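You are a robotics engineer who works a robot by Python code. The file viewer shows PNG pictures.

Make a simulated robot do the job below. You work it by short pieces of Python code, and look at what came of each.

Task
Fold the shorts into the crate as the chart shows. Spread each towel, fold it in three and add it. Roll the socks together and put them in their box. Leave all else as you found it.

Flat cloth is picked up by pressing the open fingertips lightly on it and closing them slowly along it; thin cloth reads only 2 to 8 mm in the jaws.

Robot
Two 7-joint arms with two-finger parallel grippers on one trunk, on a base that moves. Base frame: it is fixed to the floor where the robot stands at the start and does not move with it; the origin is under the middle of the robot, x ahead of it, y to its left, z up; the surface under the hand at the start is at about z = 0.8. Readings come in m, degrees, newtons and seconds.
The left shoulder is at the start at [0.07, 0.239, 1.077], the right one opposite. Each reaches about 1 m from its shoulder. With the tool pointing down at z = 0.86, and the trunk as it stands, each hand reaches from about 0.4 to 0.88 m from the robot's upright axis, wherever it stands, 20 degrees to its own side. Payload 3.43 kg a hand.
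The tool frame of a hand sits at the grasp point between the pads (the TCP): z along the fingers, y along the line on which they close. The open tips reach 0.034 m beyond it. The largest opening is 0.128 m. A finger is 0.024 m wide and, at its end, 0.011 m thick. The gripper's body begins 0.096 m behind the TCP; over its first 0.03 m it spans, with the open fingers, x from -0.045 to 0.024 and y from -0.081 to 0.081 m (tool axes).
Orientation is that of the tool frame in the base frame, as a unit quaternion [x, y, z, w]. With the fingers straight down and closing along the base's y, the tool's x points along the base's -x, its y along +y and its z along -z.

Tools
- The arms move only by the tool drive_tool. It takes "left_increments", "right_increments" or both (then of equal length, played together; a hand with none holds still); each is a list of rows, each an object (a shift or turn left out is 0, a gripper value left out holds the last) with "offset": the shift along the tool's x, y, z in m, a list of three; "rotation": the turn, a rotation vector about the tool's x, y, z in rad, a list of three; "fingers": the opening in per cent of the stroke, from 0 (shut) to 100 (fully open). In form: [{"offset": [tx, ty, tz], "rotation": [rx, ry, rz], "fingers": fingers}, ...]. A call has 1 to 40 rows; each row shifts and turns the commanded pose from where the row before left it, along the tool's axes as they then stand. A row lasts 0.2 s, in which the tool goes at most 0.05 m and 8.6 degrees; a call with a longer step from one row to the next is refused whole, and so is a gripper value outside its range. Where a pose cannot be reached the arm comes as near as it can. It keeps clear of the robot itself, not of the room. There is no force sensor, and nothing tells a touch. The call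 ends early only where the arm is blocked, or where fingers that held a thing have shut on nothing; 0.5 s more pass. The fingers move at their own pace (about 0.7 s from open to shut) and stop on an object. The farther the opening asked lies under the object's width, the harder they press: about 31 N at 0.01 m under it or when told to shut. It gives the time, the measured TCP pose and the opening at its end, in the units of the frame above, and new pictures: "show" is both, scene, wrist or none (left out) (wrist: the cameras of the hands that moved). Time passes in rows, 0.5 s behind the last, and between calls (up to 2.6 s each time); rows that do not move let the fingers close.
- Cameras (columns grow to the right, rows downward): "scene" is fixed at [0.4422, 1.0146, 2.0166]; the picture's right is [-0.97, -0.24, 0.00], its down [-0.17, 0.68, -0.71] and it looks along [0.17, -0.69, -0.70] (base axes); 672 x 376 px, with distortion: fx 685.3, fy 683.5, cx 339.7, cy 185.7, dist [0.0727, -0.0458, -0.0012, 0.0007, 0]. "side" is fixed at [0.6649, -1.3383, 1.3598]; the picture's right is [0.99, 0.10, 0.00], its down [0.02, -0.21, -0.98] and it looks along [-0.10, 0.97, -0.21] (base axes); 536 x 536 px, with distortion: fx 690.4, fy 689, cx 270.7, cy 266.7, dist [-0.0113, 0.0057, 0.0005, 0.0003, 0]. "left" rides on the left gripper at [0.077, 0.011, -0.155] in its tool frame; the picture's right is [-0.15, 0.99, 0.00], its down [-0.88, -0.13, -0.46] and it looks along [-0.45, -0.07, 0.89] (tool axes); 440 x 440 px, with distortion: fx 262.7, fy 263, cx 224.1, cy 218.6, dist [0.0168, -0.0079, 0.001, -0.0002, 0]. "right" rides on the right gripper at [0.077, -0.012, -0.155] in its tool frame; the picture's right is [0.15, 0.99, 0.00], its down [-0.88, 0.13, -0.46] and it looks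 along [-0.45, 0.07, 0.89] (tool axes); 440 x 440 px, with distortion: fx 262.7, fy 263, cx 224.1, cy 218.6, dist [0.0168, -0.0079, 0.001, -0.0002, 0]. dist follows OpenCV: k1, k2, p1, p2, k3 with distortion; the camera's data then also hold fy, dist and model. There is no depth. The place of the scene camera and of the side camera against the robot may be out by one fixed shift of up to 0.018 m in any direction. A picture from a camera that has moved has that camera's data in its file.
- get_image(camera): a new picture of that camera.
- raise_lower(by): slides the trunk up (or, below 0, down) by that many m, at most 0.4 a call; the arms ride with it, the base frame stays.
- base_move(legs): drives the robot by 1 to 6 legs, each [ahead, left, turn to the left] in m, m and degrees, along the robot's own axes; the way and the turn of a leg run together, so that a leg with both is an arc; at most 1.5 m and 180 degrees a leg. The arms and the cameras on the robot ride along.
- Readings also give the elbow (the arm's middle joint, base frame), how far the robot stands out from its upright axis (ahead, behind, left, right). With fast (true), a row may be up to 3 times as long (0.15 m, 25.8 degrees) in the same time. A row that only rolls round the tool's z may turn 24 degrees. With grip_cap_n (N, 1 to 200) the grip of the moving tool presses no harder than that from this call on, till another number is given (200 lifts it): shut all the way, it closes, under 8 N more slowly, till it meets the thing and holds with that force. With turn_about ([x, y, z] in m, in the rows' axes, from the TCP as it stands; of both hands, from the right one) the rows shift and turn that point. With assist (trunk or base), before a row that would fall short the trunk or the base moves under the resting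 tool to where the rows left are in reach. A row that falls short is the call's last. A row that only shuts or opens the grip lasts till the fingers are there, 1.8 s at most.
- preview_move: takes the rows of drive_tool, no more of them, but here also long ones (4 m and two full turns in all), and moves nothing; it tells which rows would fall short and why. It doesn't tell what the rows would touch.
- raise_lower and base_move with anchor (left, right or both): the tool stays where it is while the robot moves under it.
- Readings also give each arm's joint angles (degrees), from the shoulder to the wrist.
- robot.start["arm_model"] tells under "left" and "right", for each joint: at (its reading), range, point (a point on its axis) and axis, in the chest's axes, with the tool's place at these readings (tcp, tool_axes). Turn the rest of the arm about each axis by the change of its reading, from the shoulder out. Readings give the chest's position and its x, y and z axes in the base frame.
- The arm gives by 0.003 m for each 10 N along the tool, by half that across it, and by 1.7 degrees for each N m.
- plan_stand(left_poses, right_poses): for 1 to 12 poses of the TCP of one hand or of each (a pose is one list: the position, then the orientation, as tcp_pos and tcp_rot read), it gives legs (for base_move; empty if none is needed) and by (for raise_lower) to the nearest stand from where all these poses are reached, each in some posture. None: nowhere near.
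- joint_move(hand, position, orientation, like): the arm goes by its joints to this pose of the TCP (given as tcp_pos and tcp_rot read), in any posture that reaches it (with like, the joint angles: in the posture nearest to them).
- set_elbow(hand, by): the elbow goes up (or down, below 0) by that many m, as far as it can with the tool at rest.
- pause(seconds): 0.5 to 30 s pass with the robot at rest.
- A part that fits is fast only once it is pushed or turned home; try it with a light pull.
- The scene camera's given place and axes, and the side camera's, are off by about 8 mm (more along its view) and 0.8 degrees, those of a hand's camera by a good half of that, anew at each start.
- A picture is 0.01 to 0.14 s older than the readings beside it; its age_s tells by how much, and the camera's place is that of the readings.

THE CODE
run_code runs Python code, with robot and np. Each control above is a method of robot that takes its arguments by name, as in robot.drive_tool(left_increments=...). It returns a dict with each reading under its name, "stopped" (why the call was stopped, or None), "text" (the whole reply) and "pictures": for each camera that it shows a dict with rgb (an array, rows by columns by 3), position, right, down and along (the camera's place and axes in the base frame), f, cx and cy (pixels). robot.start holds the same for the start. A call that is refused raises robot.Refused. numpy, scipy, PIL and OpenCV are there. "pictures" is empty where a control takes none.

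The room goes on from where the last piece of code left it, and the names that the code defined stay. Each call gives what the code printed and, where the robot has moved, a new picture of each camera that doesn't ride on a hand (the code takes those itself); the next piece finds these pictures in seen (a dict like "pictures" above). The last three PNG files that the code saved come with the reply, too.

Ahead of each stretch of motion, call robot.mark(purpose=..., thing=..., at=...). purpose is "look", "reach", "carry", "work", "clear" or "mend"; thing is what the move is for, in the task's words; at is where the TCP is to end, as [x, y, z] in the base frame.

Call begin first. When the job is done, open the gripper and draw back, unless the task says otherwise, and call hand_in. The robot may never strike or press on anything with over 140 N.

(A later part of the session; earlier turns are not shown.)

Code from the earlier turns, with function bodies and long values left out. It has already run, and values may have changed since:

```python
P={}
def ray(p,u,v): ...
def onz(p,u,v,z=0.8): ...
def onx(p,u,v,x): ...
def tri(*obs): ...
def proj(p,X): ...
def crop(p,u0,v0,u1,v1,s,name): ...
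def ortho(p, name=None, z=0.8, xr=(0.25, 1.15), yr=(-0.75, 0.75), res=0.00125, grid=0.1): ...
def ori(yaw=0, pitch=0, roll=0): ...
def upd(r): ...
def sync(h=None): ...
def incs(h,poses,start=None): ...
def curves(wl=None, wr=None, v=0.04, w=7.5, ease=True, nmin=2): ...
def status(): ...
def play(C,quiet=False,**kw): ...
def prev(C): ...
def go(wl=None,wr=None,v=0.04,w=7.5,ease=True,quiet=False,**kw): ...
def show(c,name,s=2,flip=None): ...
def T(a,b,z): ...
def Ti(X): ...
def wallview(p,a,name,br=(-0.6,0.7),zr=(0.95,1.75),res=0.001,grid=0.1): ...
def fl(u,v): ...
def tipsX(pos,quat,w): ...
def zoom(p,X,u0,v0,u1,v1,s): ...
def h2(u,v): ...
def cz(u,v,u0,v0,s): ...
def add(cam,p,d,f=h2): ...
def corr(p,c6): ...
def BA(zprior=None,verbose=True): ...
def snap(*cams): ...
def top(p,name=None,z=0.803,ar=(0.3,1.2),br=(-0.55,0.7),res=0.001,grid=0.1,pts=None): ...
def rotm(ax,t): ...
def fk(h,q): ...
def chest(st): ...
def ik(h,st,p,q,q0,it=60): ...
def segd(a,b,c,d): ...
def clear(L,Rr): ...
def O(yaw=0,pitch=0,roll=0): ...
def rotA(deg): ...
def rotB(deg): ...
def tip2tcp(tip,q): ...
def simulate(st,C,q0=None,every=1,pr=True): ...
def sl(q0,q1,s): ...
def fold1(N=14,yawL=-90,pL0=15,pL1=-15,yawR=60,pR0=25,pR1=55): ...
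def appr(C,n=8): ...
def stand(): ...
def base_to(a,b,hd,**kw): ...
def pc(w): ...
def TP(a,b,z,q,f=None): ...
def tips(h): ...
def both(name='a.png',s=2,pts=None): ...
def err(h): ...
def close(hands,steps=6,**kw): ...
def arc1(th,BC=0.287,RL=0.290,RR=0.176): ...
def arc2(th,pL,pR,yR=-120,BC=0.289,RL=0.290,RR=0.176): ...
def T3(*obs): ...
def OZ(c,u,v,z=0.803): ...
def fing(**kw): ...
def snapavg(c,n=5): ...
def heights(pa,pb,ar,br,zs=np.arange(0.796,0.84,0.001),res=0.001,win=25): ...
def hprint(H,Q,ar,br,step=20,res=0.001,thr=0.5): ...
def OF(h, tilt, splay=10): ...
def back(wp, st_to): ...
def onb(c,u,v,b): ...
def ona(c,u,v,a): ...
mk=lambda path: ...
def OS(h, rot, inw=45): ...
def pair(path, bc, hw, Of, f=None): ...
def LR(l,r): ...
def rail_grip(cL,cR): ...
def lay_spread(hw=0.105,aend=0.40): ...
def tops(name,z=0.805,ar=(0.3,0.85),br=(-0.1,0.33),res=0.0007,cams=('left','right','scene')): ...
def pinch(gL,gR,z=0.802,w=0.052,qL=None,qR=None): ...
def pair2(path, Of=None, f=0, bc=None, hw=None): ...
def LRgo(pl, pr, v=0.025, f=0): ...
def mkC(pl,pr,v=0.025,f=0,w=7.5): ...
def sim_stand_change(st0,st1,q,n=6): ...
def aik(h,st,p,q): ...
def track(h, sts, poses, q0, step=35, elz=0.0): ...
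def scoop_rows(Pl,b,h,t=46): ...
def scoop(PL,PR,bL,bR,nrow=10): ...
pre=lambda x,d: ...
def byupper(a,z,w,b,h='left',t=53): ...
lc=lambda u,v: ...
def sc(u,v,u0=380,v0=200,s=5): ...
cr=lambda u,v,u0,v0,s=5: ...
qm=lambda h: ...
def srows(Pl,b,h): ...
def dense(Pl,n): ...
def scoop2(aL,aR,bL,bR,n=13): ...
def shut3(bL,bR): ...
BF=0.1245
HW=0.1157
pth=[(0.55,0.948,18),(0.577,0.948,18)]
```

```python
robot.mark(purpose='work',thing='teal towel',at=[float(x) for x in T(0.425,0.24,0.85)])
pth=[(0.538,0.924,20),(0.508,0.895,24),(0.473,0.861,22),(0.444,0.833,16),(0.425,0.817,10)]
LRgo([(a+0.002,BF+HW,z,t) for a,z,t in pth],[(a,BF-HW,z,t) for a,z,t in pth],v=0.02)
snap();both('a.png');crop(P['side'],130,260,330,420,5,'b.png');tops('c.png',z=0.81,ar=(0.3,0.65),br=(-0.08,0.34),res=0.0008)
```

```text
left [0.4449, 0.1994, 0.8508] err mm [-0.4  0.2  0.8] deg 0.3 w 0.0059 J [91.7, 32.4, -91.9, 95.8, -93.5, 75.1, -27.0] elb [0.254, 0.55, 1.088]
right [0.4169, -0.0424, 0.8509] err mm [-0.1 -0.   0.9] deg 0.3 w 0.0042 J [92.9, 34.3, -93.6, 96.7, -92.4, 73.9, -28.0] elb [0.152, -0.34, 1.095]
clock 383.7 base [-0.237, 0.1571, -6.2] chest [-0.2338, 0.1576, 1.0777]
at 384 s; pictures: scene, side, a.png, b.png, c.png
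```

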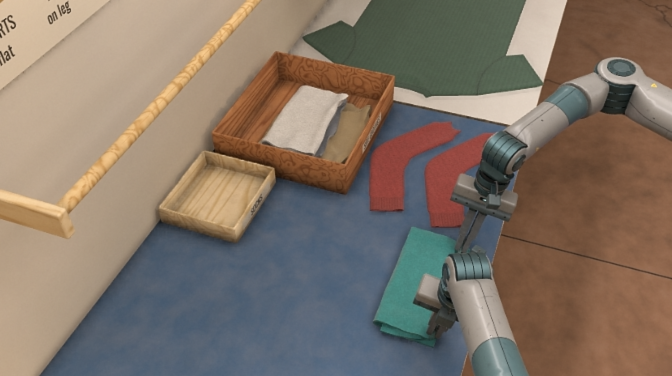

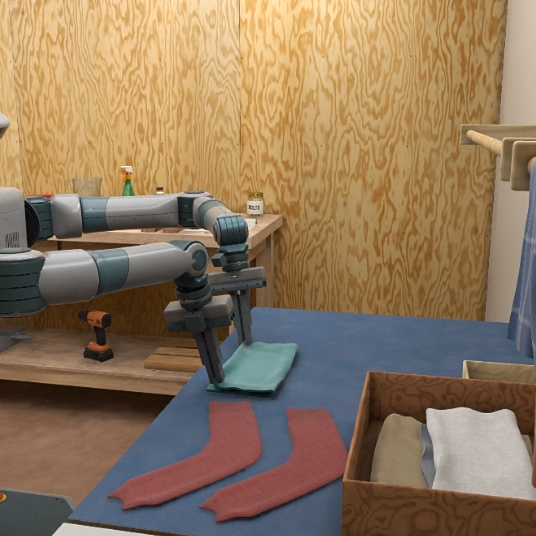

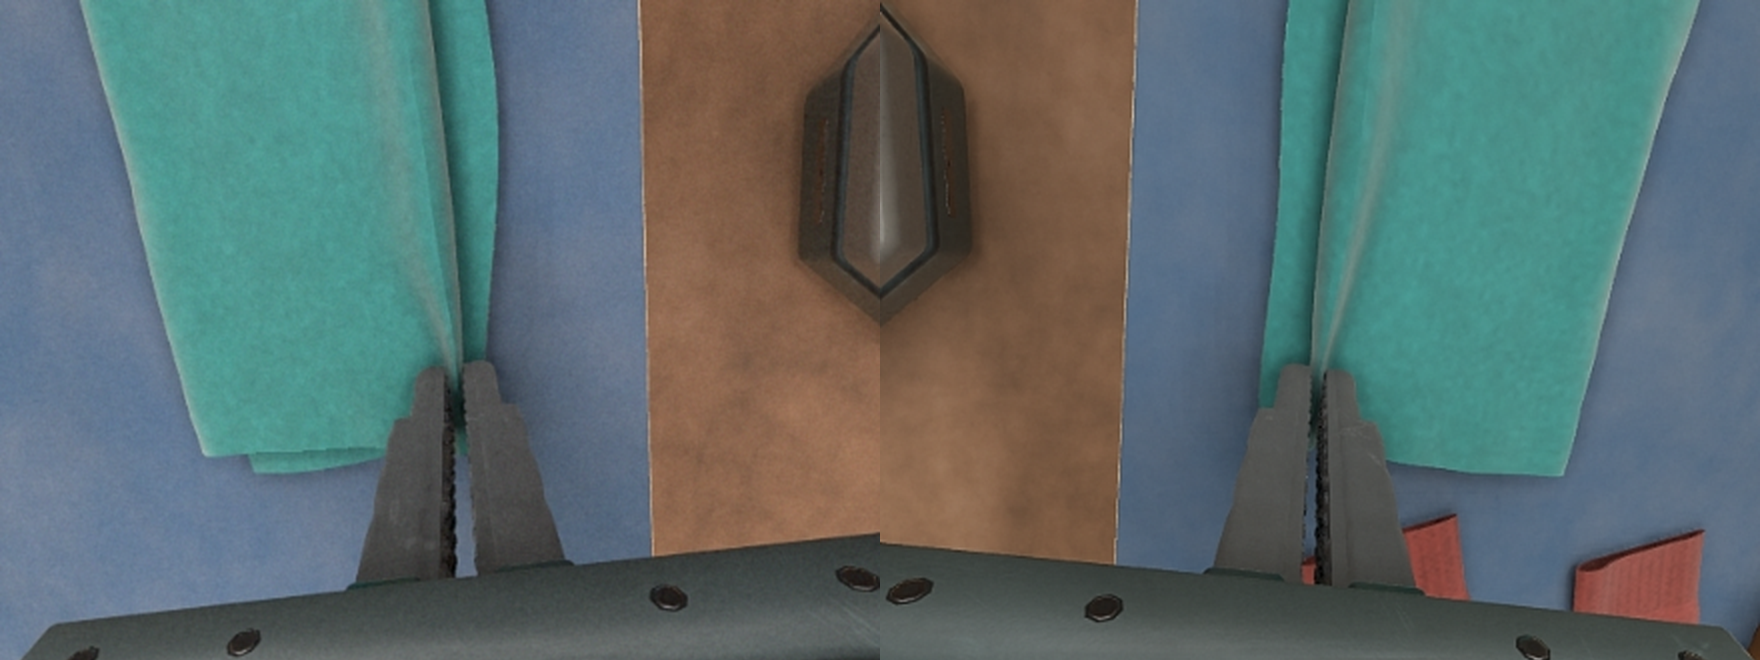

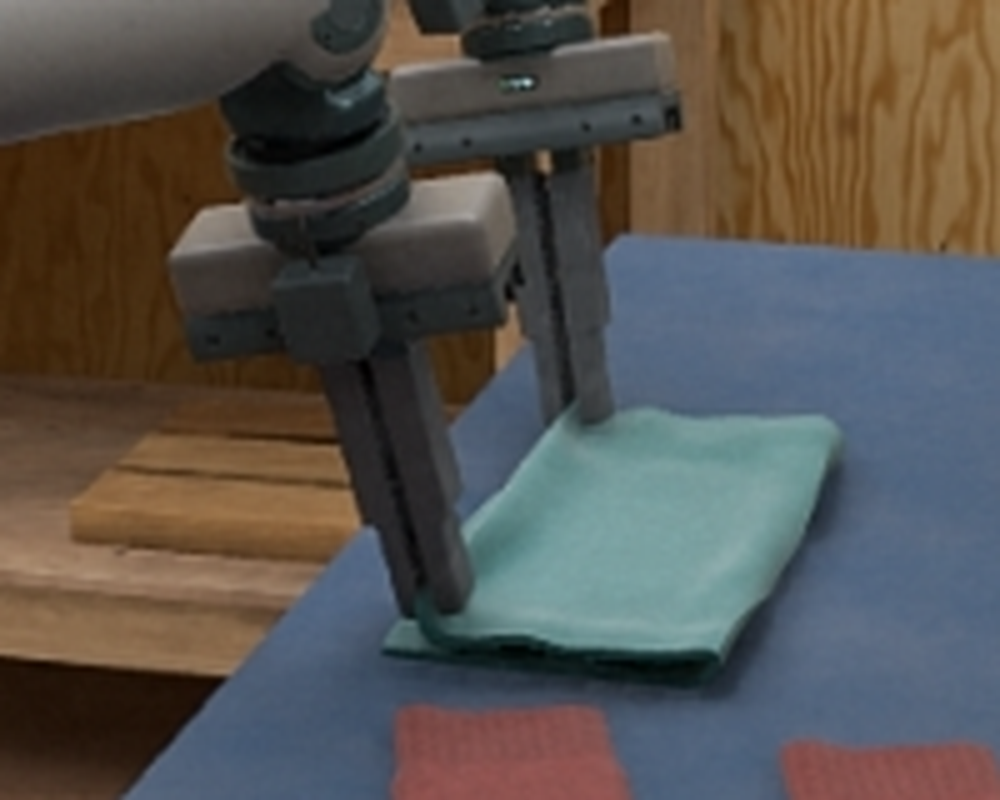

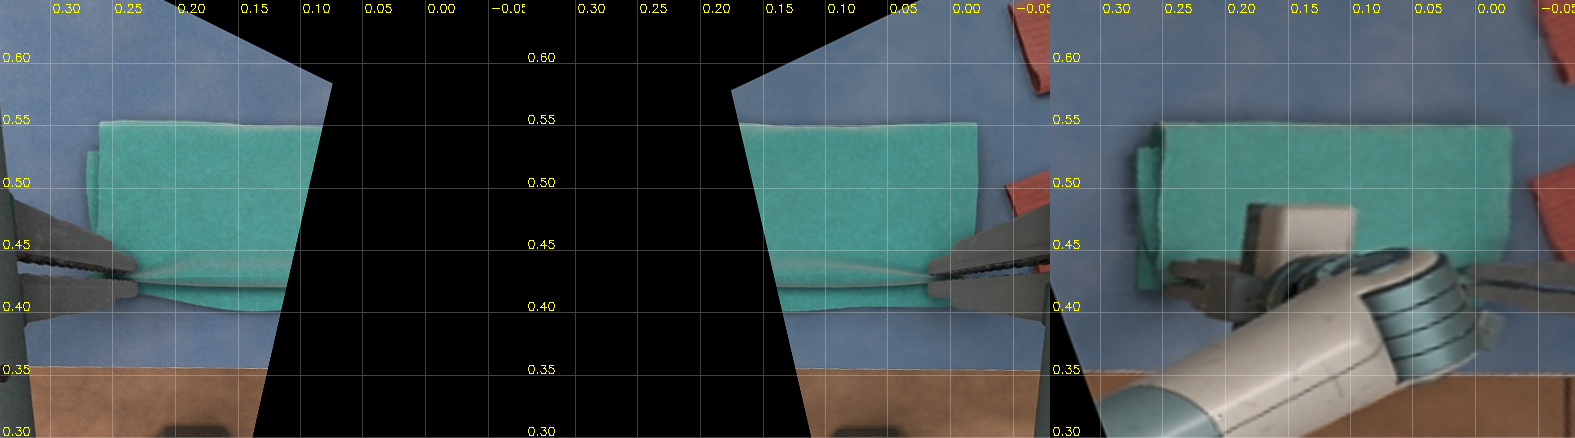

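```python
robot.mark(purpose='reach',thing='teal towel',at=[float(x) for x in T(0.35,0.24,0.84)])
pl=[(0.424,0.8095,8),(0.409,0.8085,8),(0.375,0.8085,8),(0.344,0.8088,8)]
pr=[(0.422,0.8095,8),(0.408,0.8085,8),(0.376,0.8085,8),(0.347,0.8088,8)]
LRgo([(a,BF+HW,z,t) for a,z,t in pl],[(a,BF-HW,z,t) for a,z,t in pr],v=0.016)
snap();both('a.png');crop(P['side'],130,260,330,420,5,'b.png');tops('c.png',z=0.80,ar=(0.28,0.6),br=(-0.08,0.34),res=0.0008)
```

```text
left [0.3633, 0.2077, 0.8441] err mm [-0.6 -0.3  2.1] deg 0.2 w 0.0045 J [92.2, 36.7, -93.1, 110.8, -94.2, 75.6, -16.1] elb [0.2409, 0.579, 1.09]
right [0.3408, -0.0341, 0.8436] err mm [ 0.1 -0.   1.6] deg 0.5 w 0.0042 J [93.4, 38.5, -94.9, 110.9, -93.8, 74.3, -17.7] elb [0.133, -0.365, 1.096]
clock 385.9 base [-0.237, 0.1571, -6.2] chest [-0.2347, 0.1577, 1.0773]
at 386 s; pictures: scene, side, a.png, b.png, c.png
```

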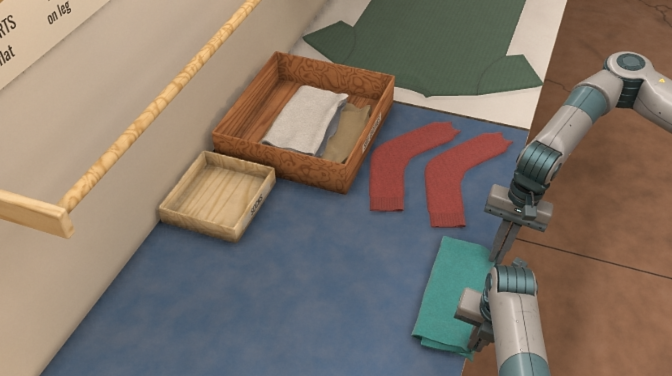

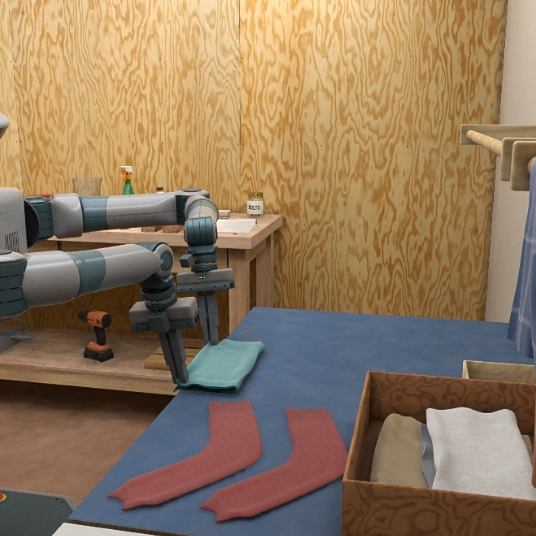

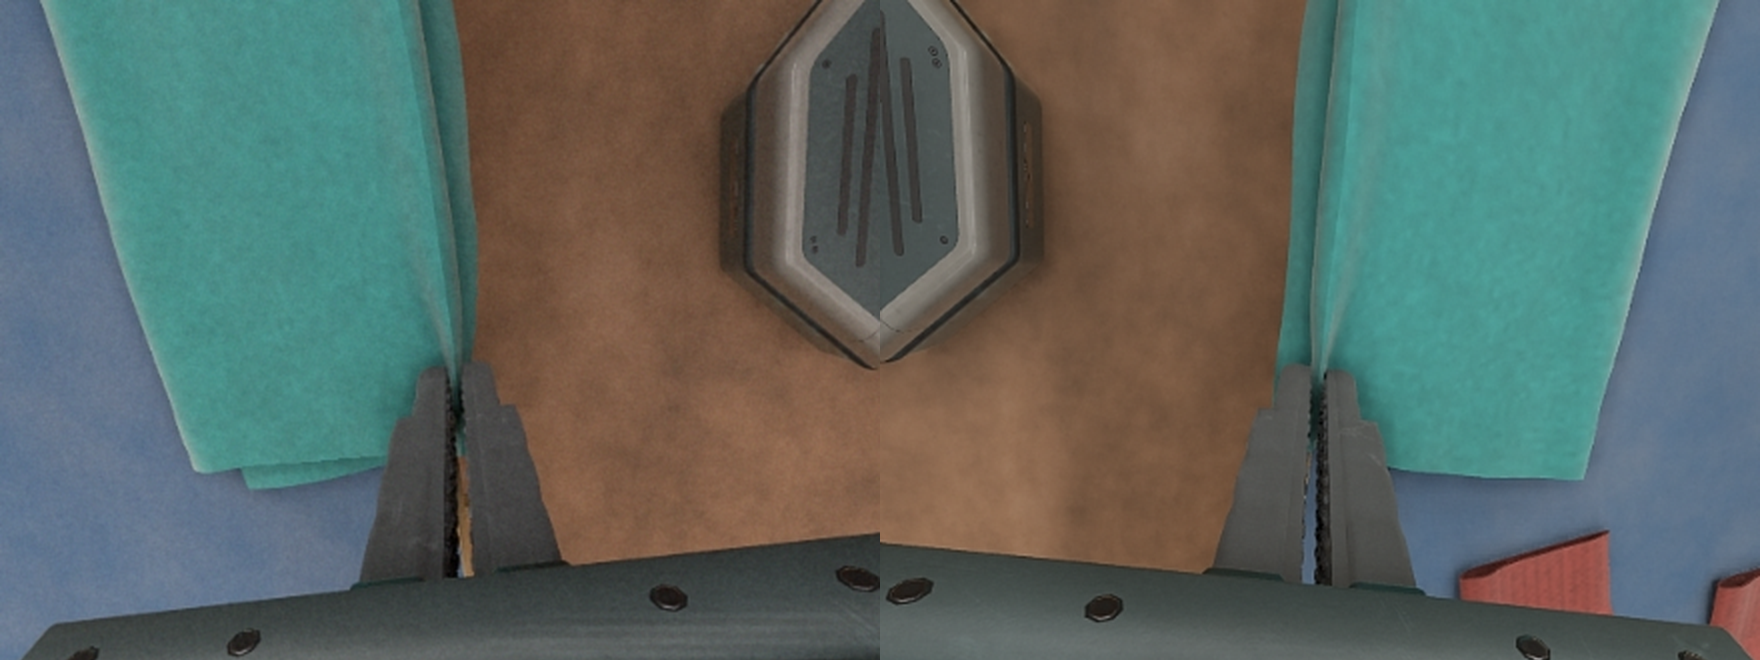

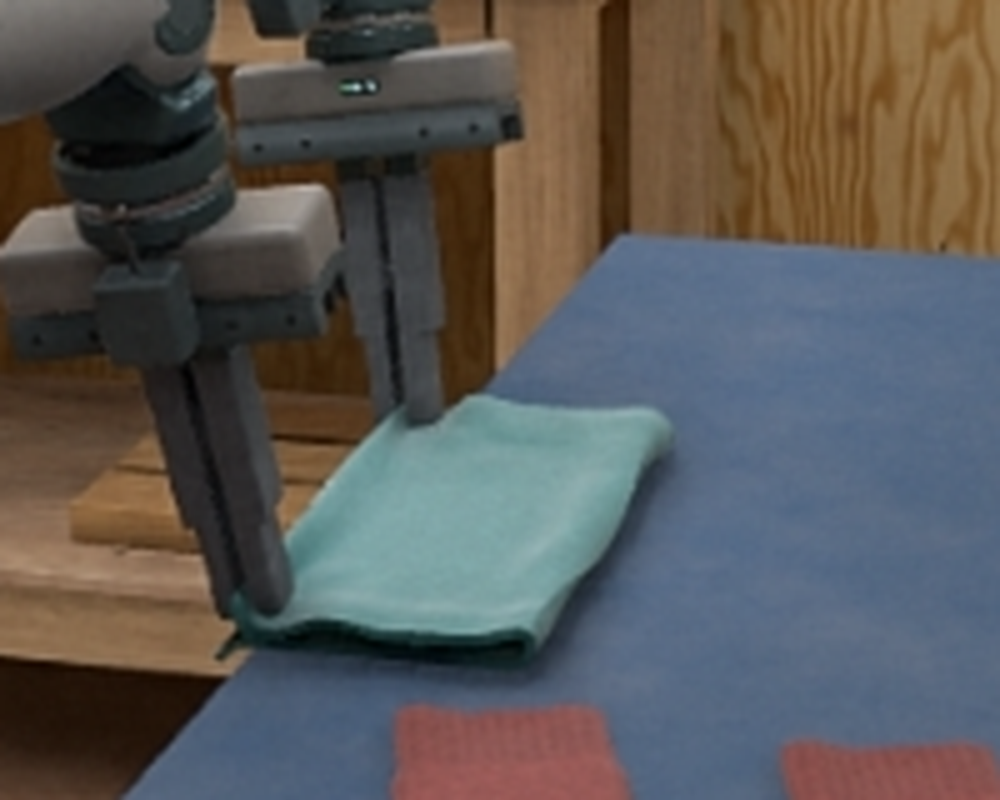

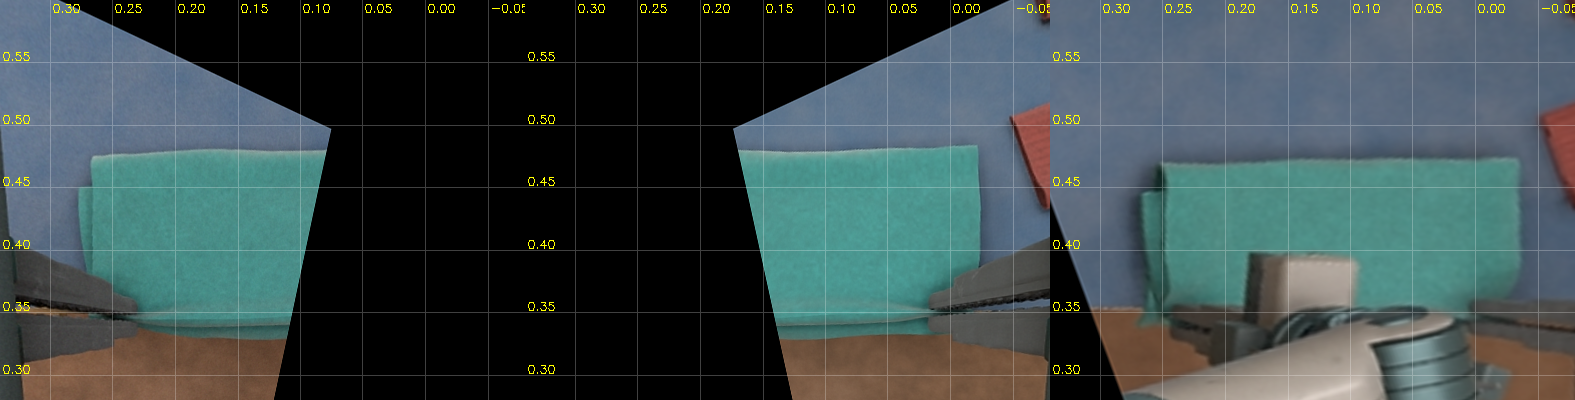

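```python
C=scoop2(0.339,0.348,0.234,0.013)
r=prev(C)
if 'every row' in r['text']:
    play(C);snap();both('a.png');crop(P['side'],130,260,330,420,5,'b.png');crop(P['scene'],380,200,560,376,5,'c.png')
```

```text
15 rows: every row is in reach
left [0.3764, 0.2005, 0.8441] err mm [-0.6  0.1  0.3] deg 0.2 w 0.0431 J [91.0, 38.5, -97.0, 124.0, -124.2, 72.7, -0.8] elb [0.235, 0.591, 1.081]
right [0.3519, -0.0308, 0.8441] err mm [0.  0.3 0.3] deg 0.2 w 0.0434 J [91.9, 40.8, -98.3, 124.8, -124.2, 71.3, -1.7] elb [0.122, -0.378, 1.085]
clock 389.7 base [-0.237, 0.1571, -6.2] chest [-0.2344, 0.1576, 1.0781]
at 390 s; pictures: scene, side, a.png, b.png, c.png
```

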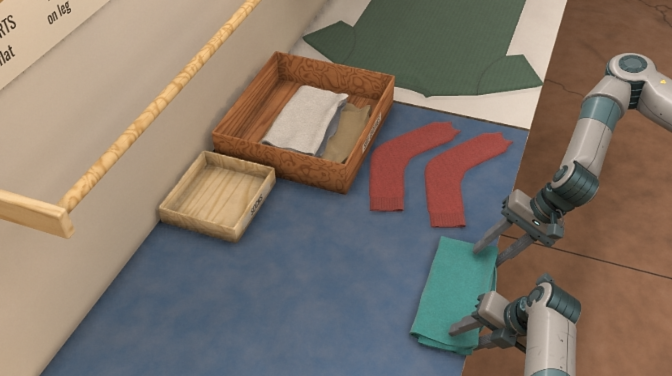

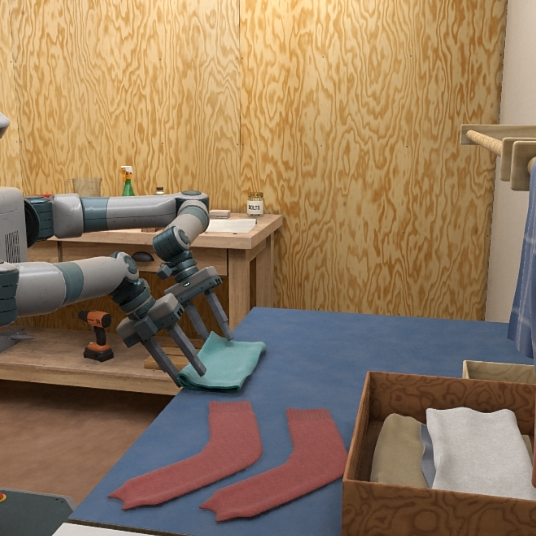

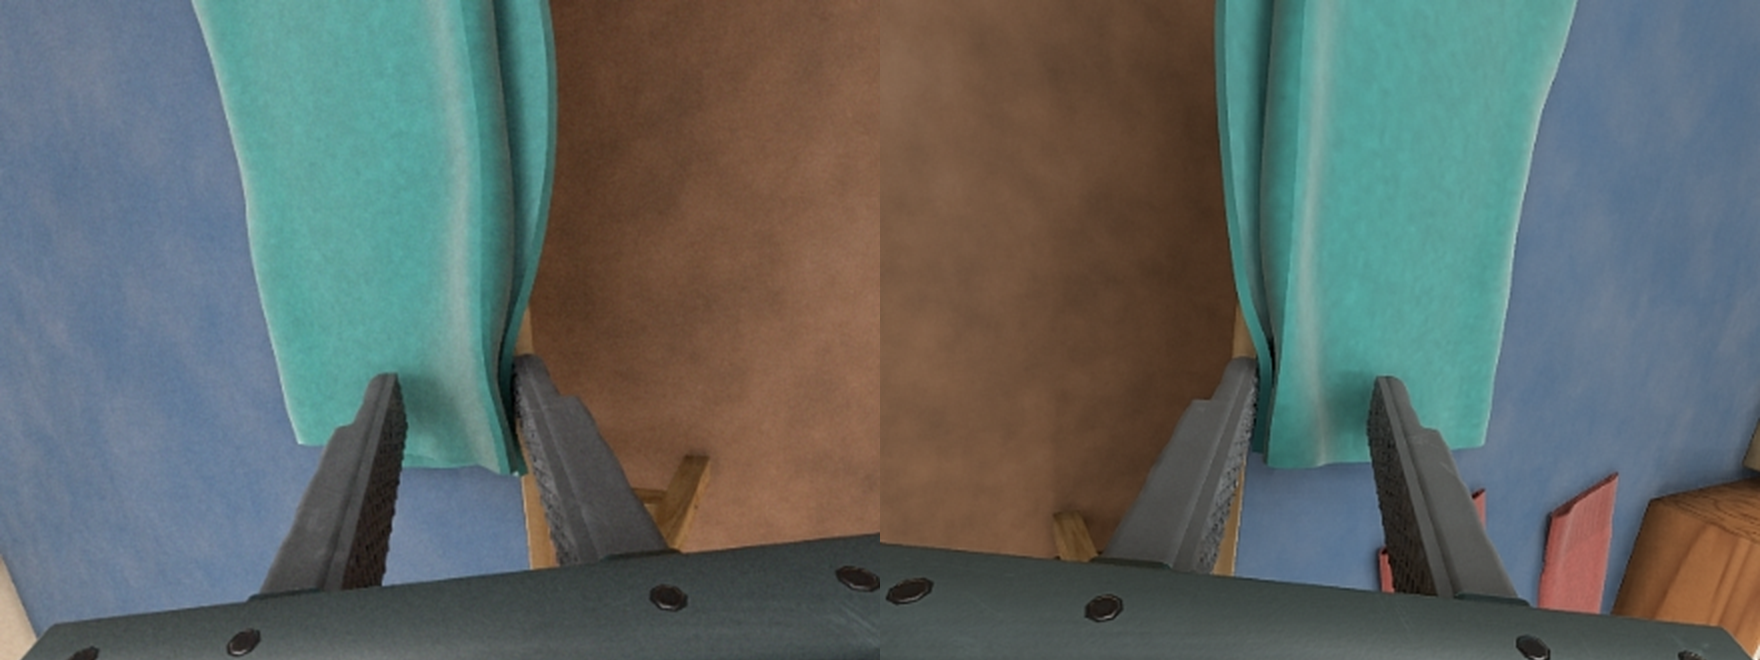

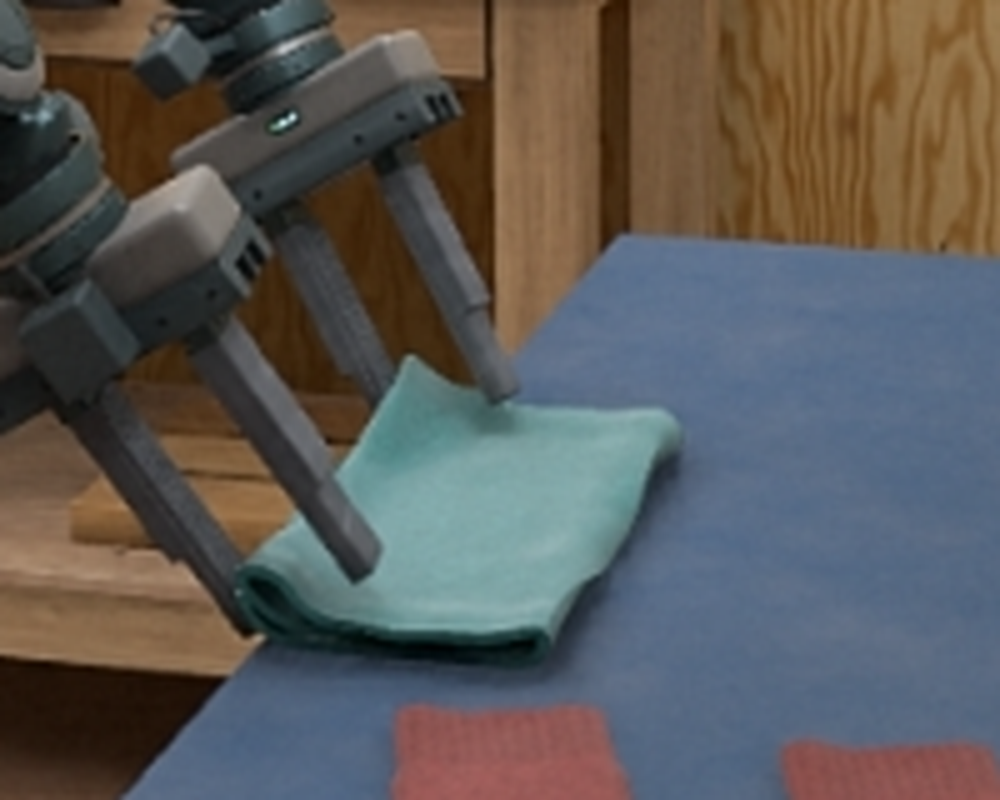

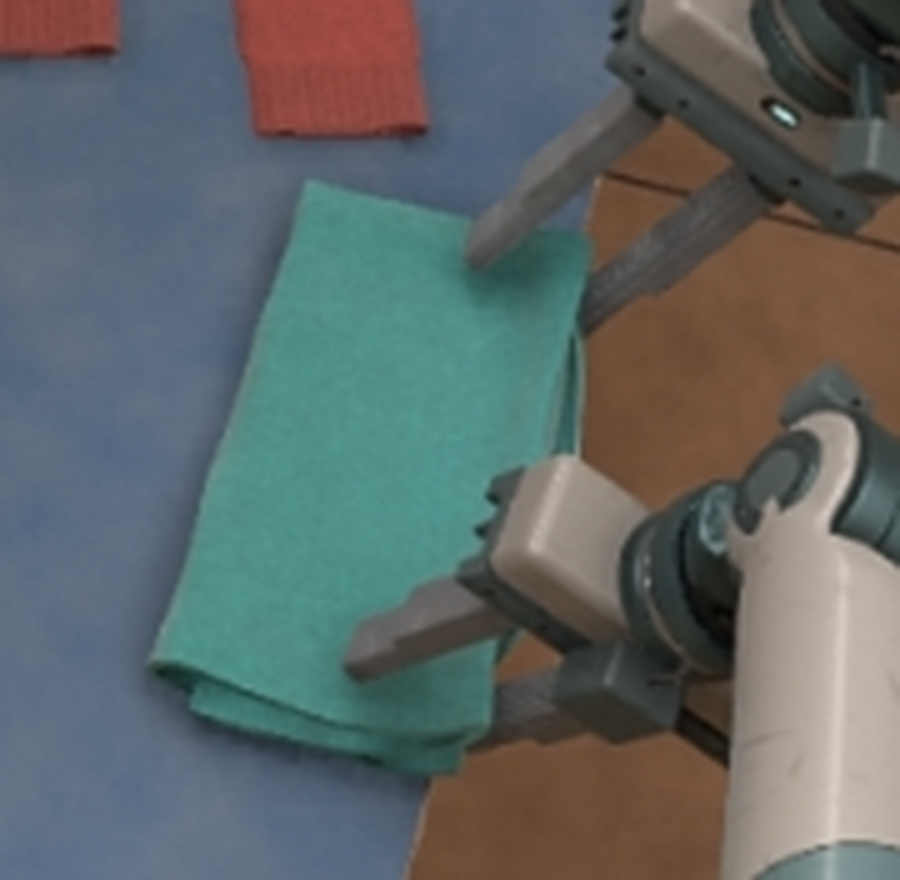

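```python
shut3(0.234,0.013)
snap();both('a.png');crop(P['side'],130,260,330,420,5,'b.png')
```

```text
left [0.3766, 0.2006, 0.8429] err mm [-0.3  0.2  1.5] deg 0.3 w 0.0081 J [93.7, 36.7, -95.7, 114.1, -102.9, 72.3, -11.5] elb [0.241, 0.579, 1.093]
right [0.3523, -0.0311, 0.844] err mm [ 0.5 -0.   2.6] deg 0.4 w 0.0087 J [95.3, 38.9, -97.7, 114.6, -101.9, 70.4, -13.0] elb [0.13, -0.367, 1.102]
clock 392.0 base [-0.237, 0.1571, -6.2] chest [-0.2348, 0.1576, 1.073]
at 392 s; pictures: scene, side, a.png, b.png
```

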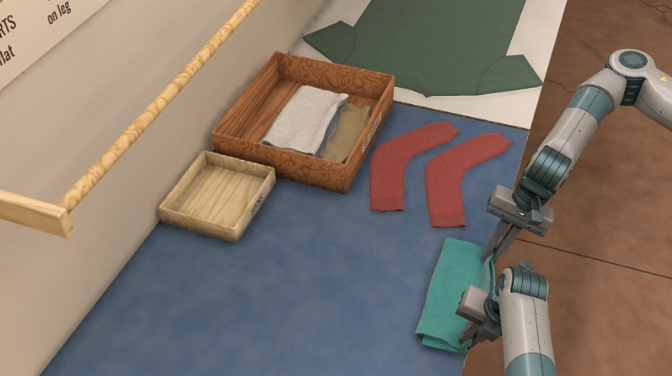

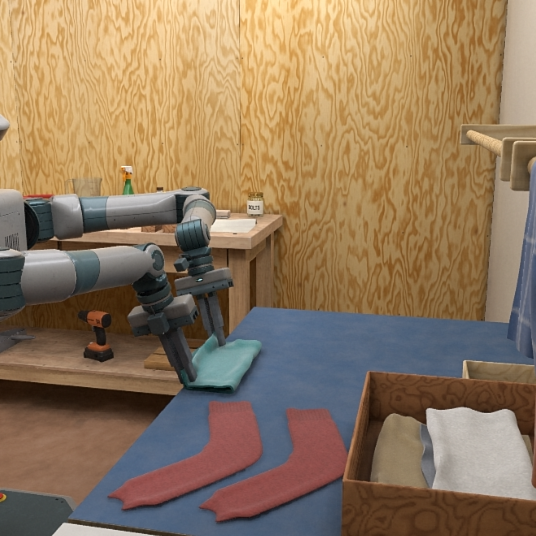

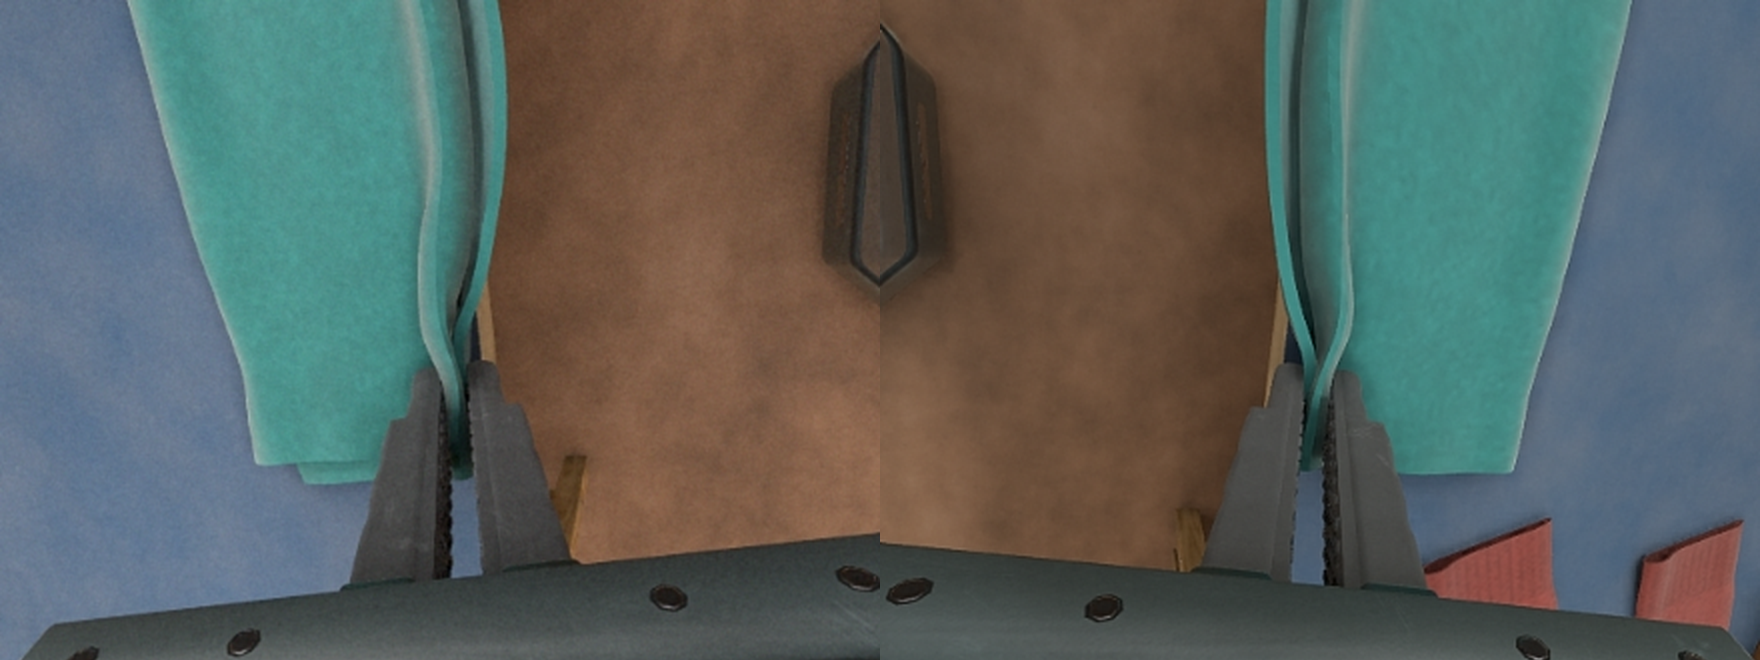

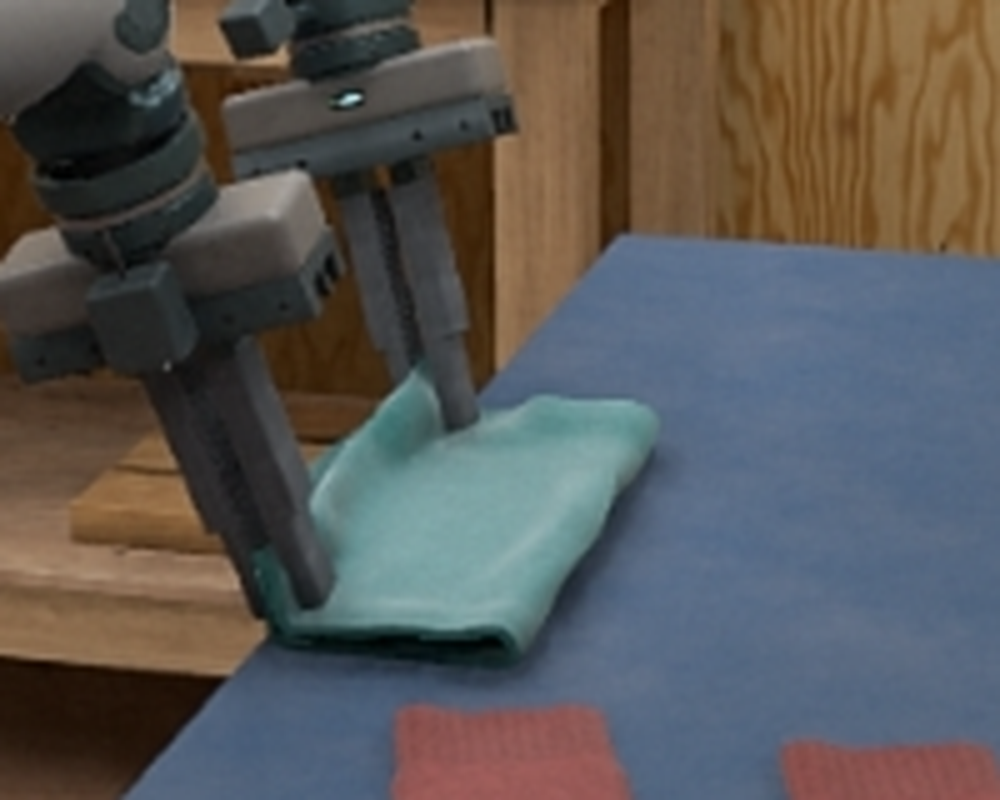

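```python
GL,GR=-0.158,-0.379
robot.mark(purpose='carry',thing='teal towel',at=[float(x) for x in tip2tcp(T(0.872,GL,0.876),OF('left',32))])
pth=[(0.378,0.85,20),(0.45,0.93,28),(0.62,1.05,32)]
LRgo([(a,0.234,z,t) for a,z,t in pth],[(a,0.013,z,t) for a,z,t in pth],v=0.035)
base_to(0.05,-0.265,0)
snap();both('a.png');print(tips('left'),tips('right'));crop(P['side'],400,300,536,536,4,'c.png')
```

```text
left [0.624, 0.1738, 1.0792] err mm [-0.6  0.3  0.8] deg 0.2 w 0.0078 J [106.1, 18.9, -86.8, 60.5, -94.5, 74.2, -49.7] elb [0.264, 0.454, 1.19]
right [0.599, -0.0586, 1.0793] err mm [-0.5 -0.6  0.9] deg 0.2 w 0.0076 J [106.7, 21.0, -88.2, 61.7, -93.2, 73.1, -50.3] elb [0.184, -0.252, 1.193]
clock 395.0 base [-0.237, 0.1571, -6.2] chest [-0.2332, 0.1574, 1.0729]
stopped None stand [ 0.053 -0.269  0.3    1.073]
[ 0.9272 -0.1572  1.0498] [ 0.9291 -0.3785  1.0497]
at 399 s; pictures: scene, side, a.png, c.png
```

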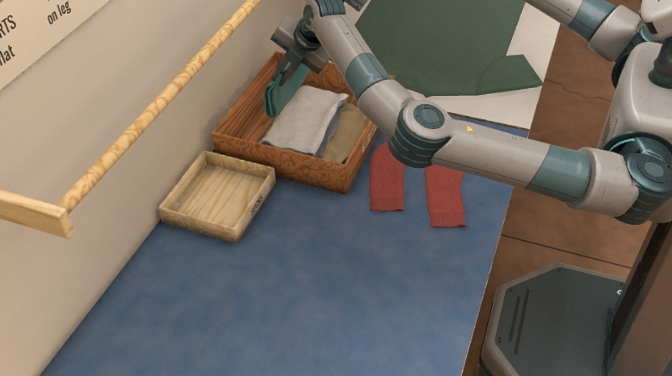

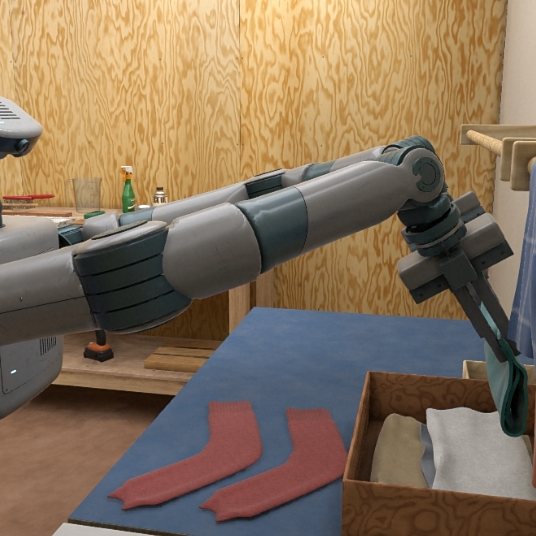

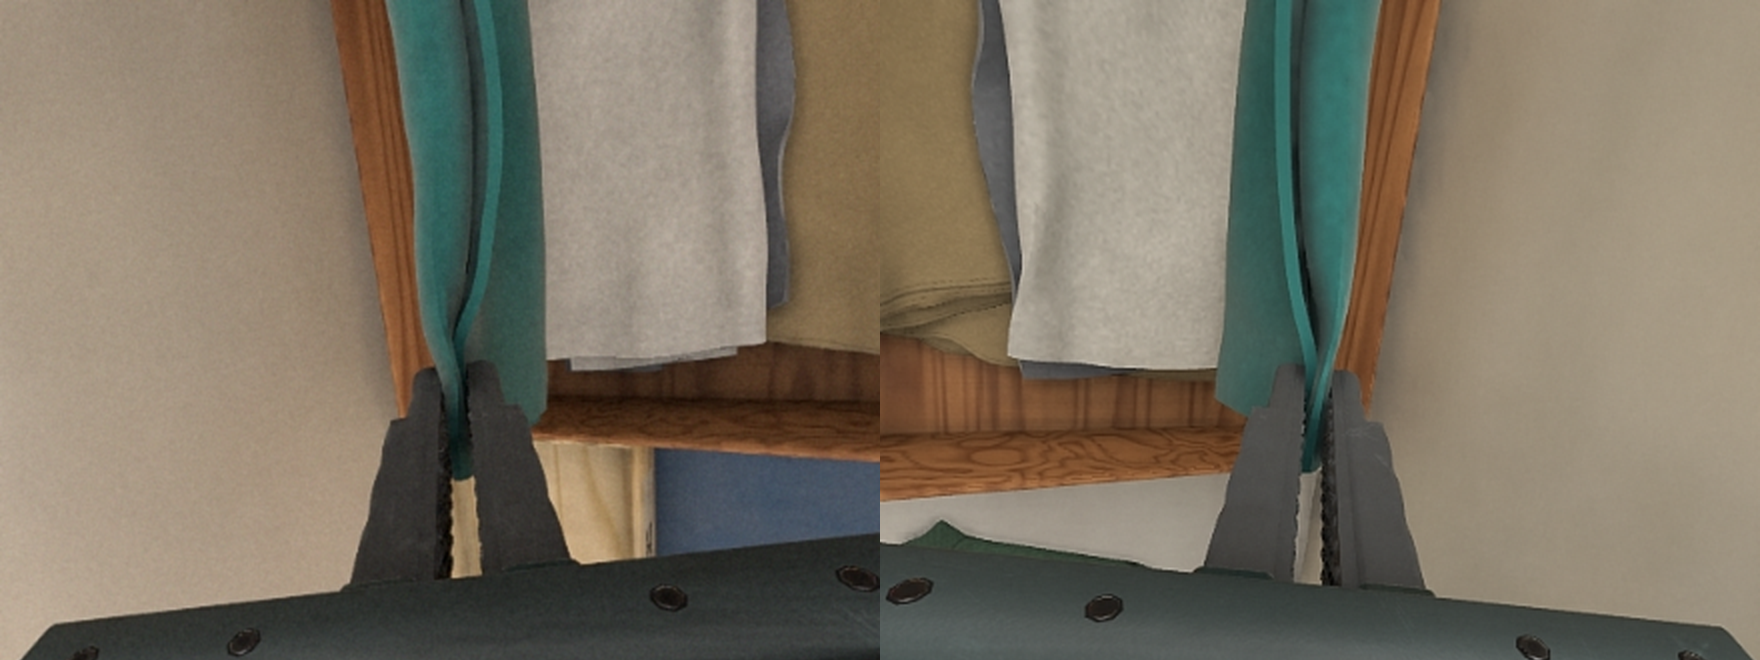

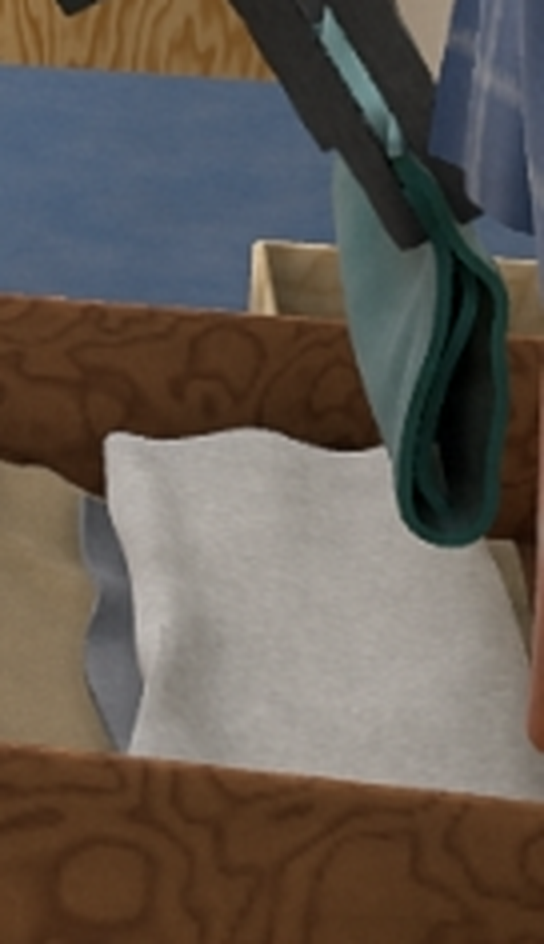

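```python
Lh=onb(P['side'],400+450/4,300+546/4,-0.412);print(Lh,Lh-tips('right'))
da,dz=(Lh-tips('right'))[[0,2]]
a0=0.98-da;z0=0.86-dz
lay=[(a0-0.005,z0+0.035,32),(a0,z0,32),(a0-0.035,z0-0.031,32),(0.902,0.903,32),(0.873,0.878,32)]
print(lay)
LRgo([(a,GL,z,t) for a,z,t in lay],[(a,GR,z,t) for a,z,t in lay],v=0.022)
snap();both('a.png');crop(P['scene'],200,30,420,210,5,'b.png');crop(P['side'],320,330,536,536,4,'c.png')
```

```text
[ 0.9357 -0.412   0.9522] [ 0.0066 -0.0335 -0.0975]
[(np.float64(0.9684), np.float64(0.9925), 32), (np.float64(0.9734), np.float64(0.9575), 32), (np.float64(0.9384), np.float64(0.9265), 32), (0.902, 0.903, 32), (0.873, 0.878, 32)]
left [0.8335, -0.2428, 0.9063] err mm [-0.3  0.8 -0.1] deg 0.4 w 0.0078 J [94.7, 28.2, -92.5, 85.1, -108.4, 64.2, -31.5] elb [0.525, 0.095, 1.104]
right [0.8075, -0.4749, 0.9069] err mm [-1.2  0.1  0.5] deg 0.3 w 0.0076 J [95.7, 30.3, -94.0, 86.7, -108.0, 63.4, -30.6] elb [0.435, -0.741, 1.109]
clock 402.5 base [0.0233, -0.2731, -5.9] chest [0.03, -0.2711, 1.0729]
at 403 s; pictures: scene, side, a.png, b.png, c.png
```

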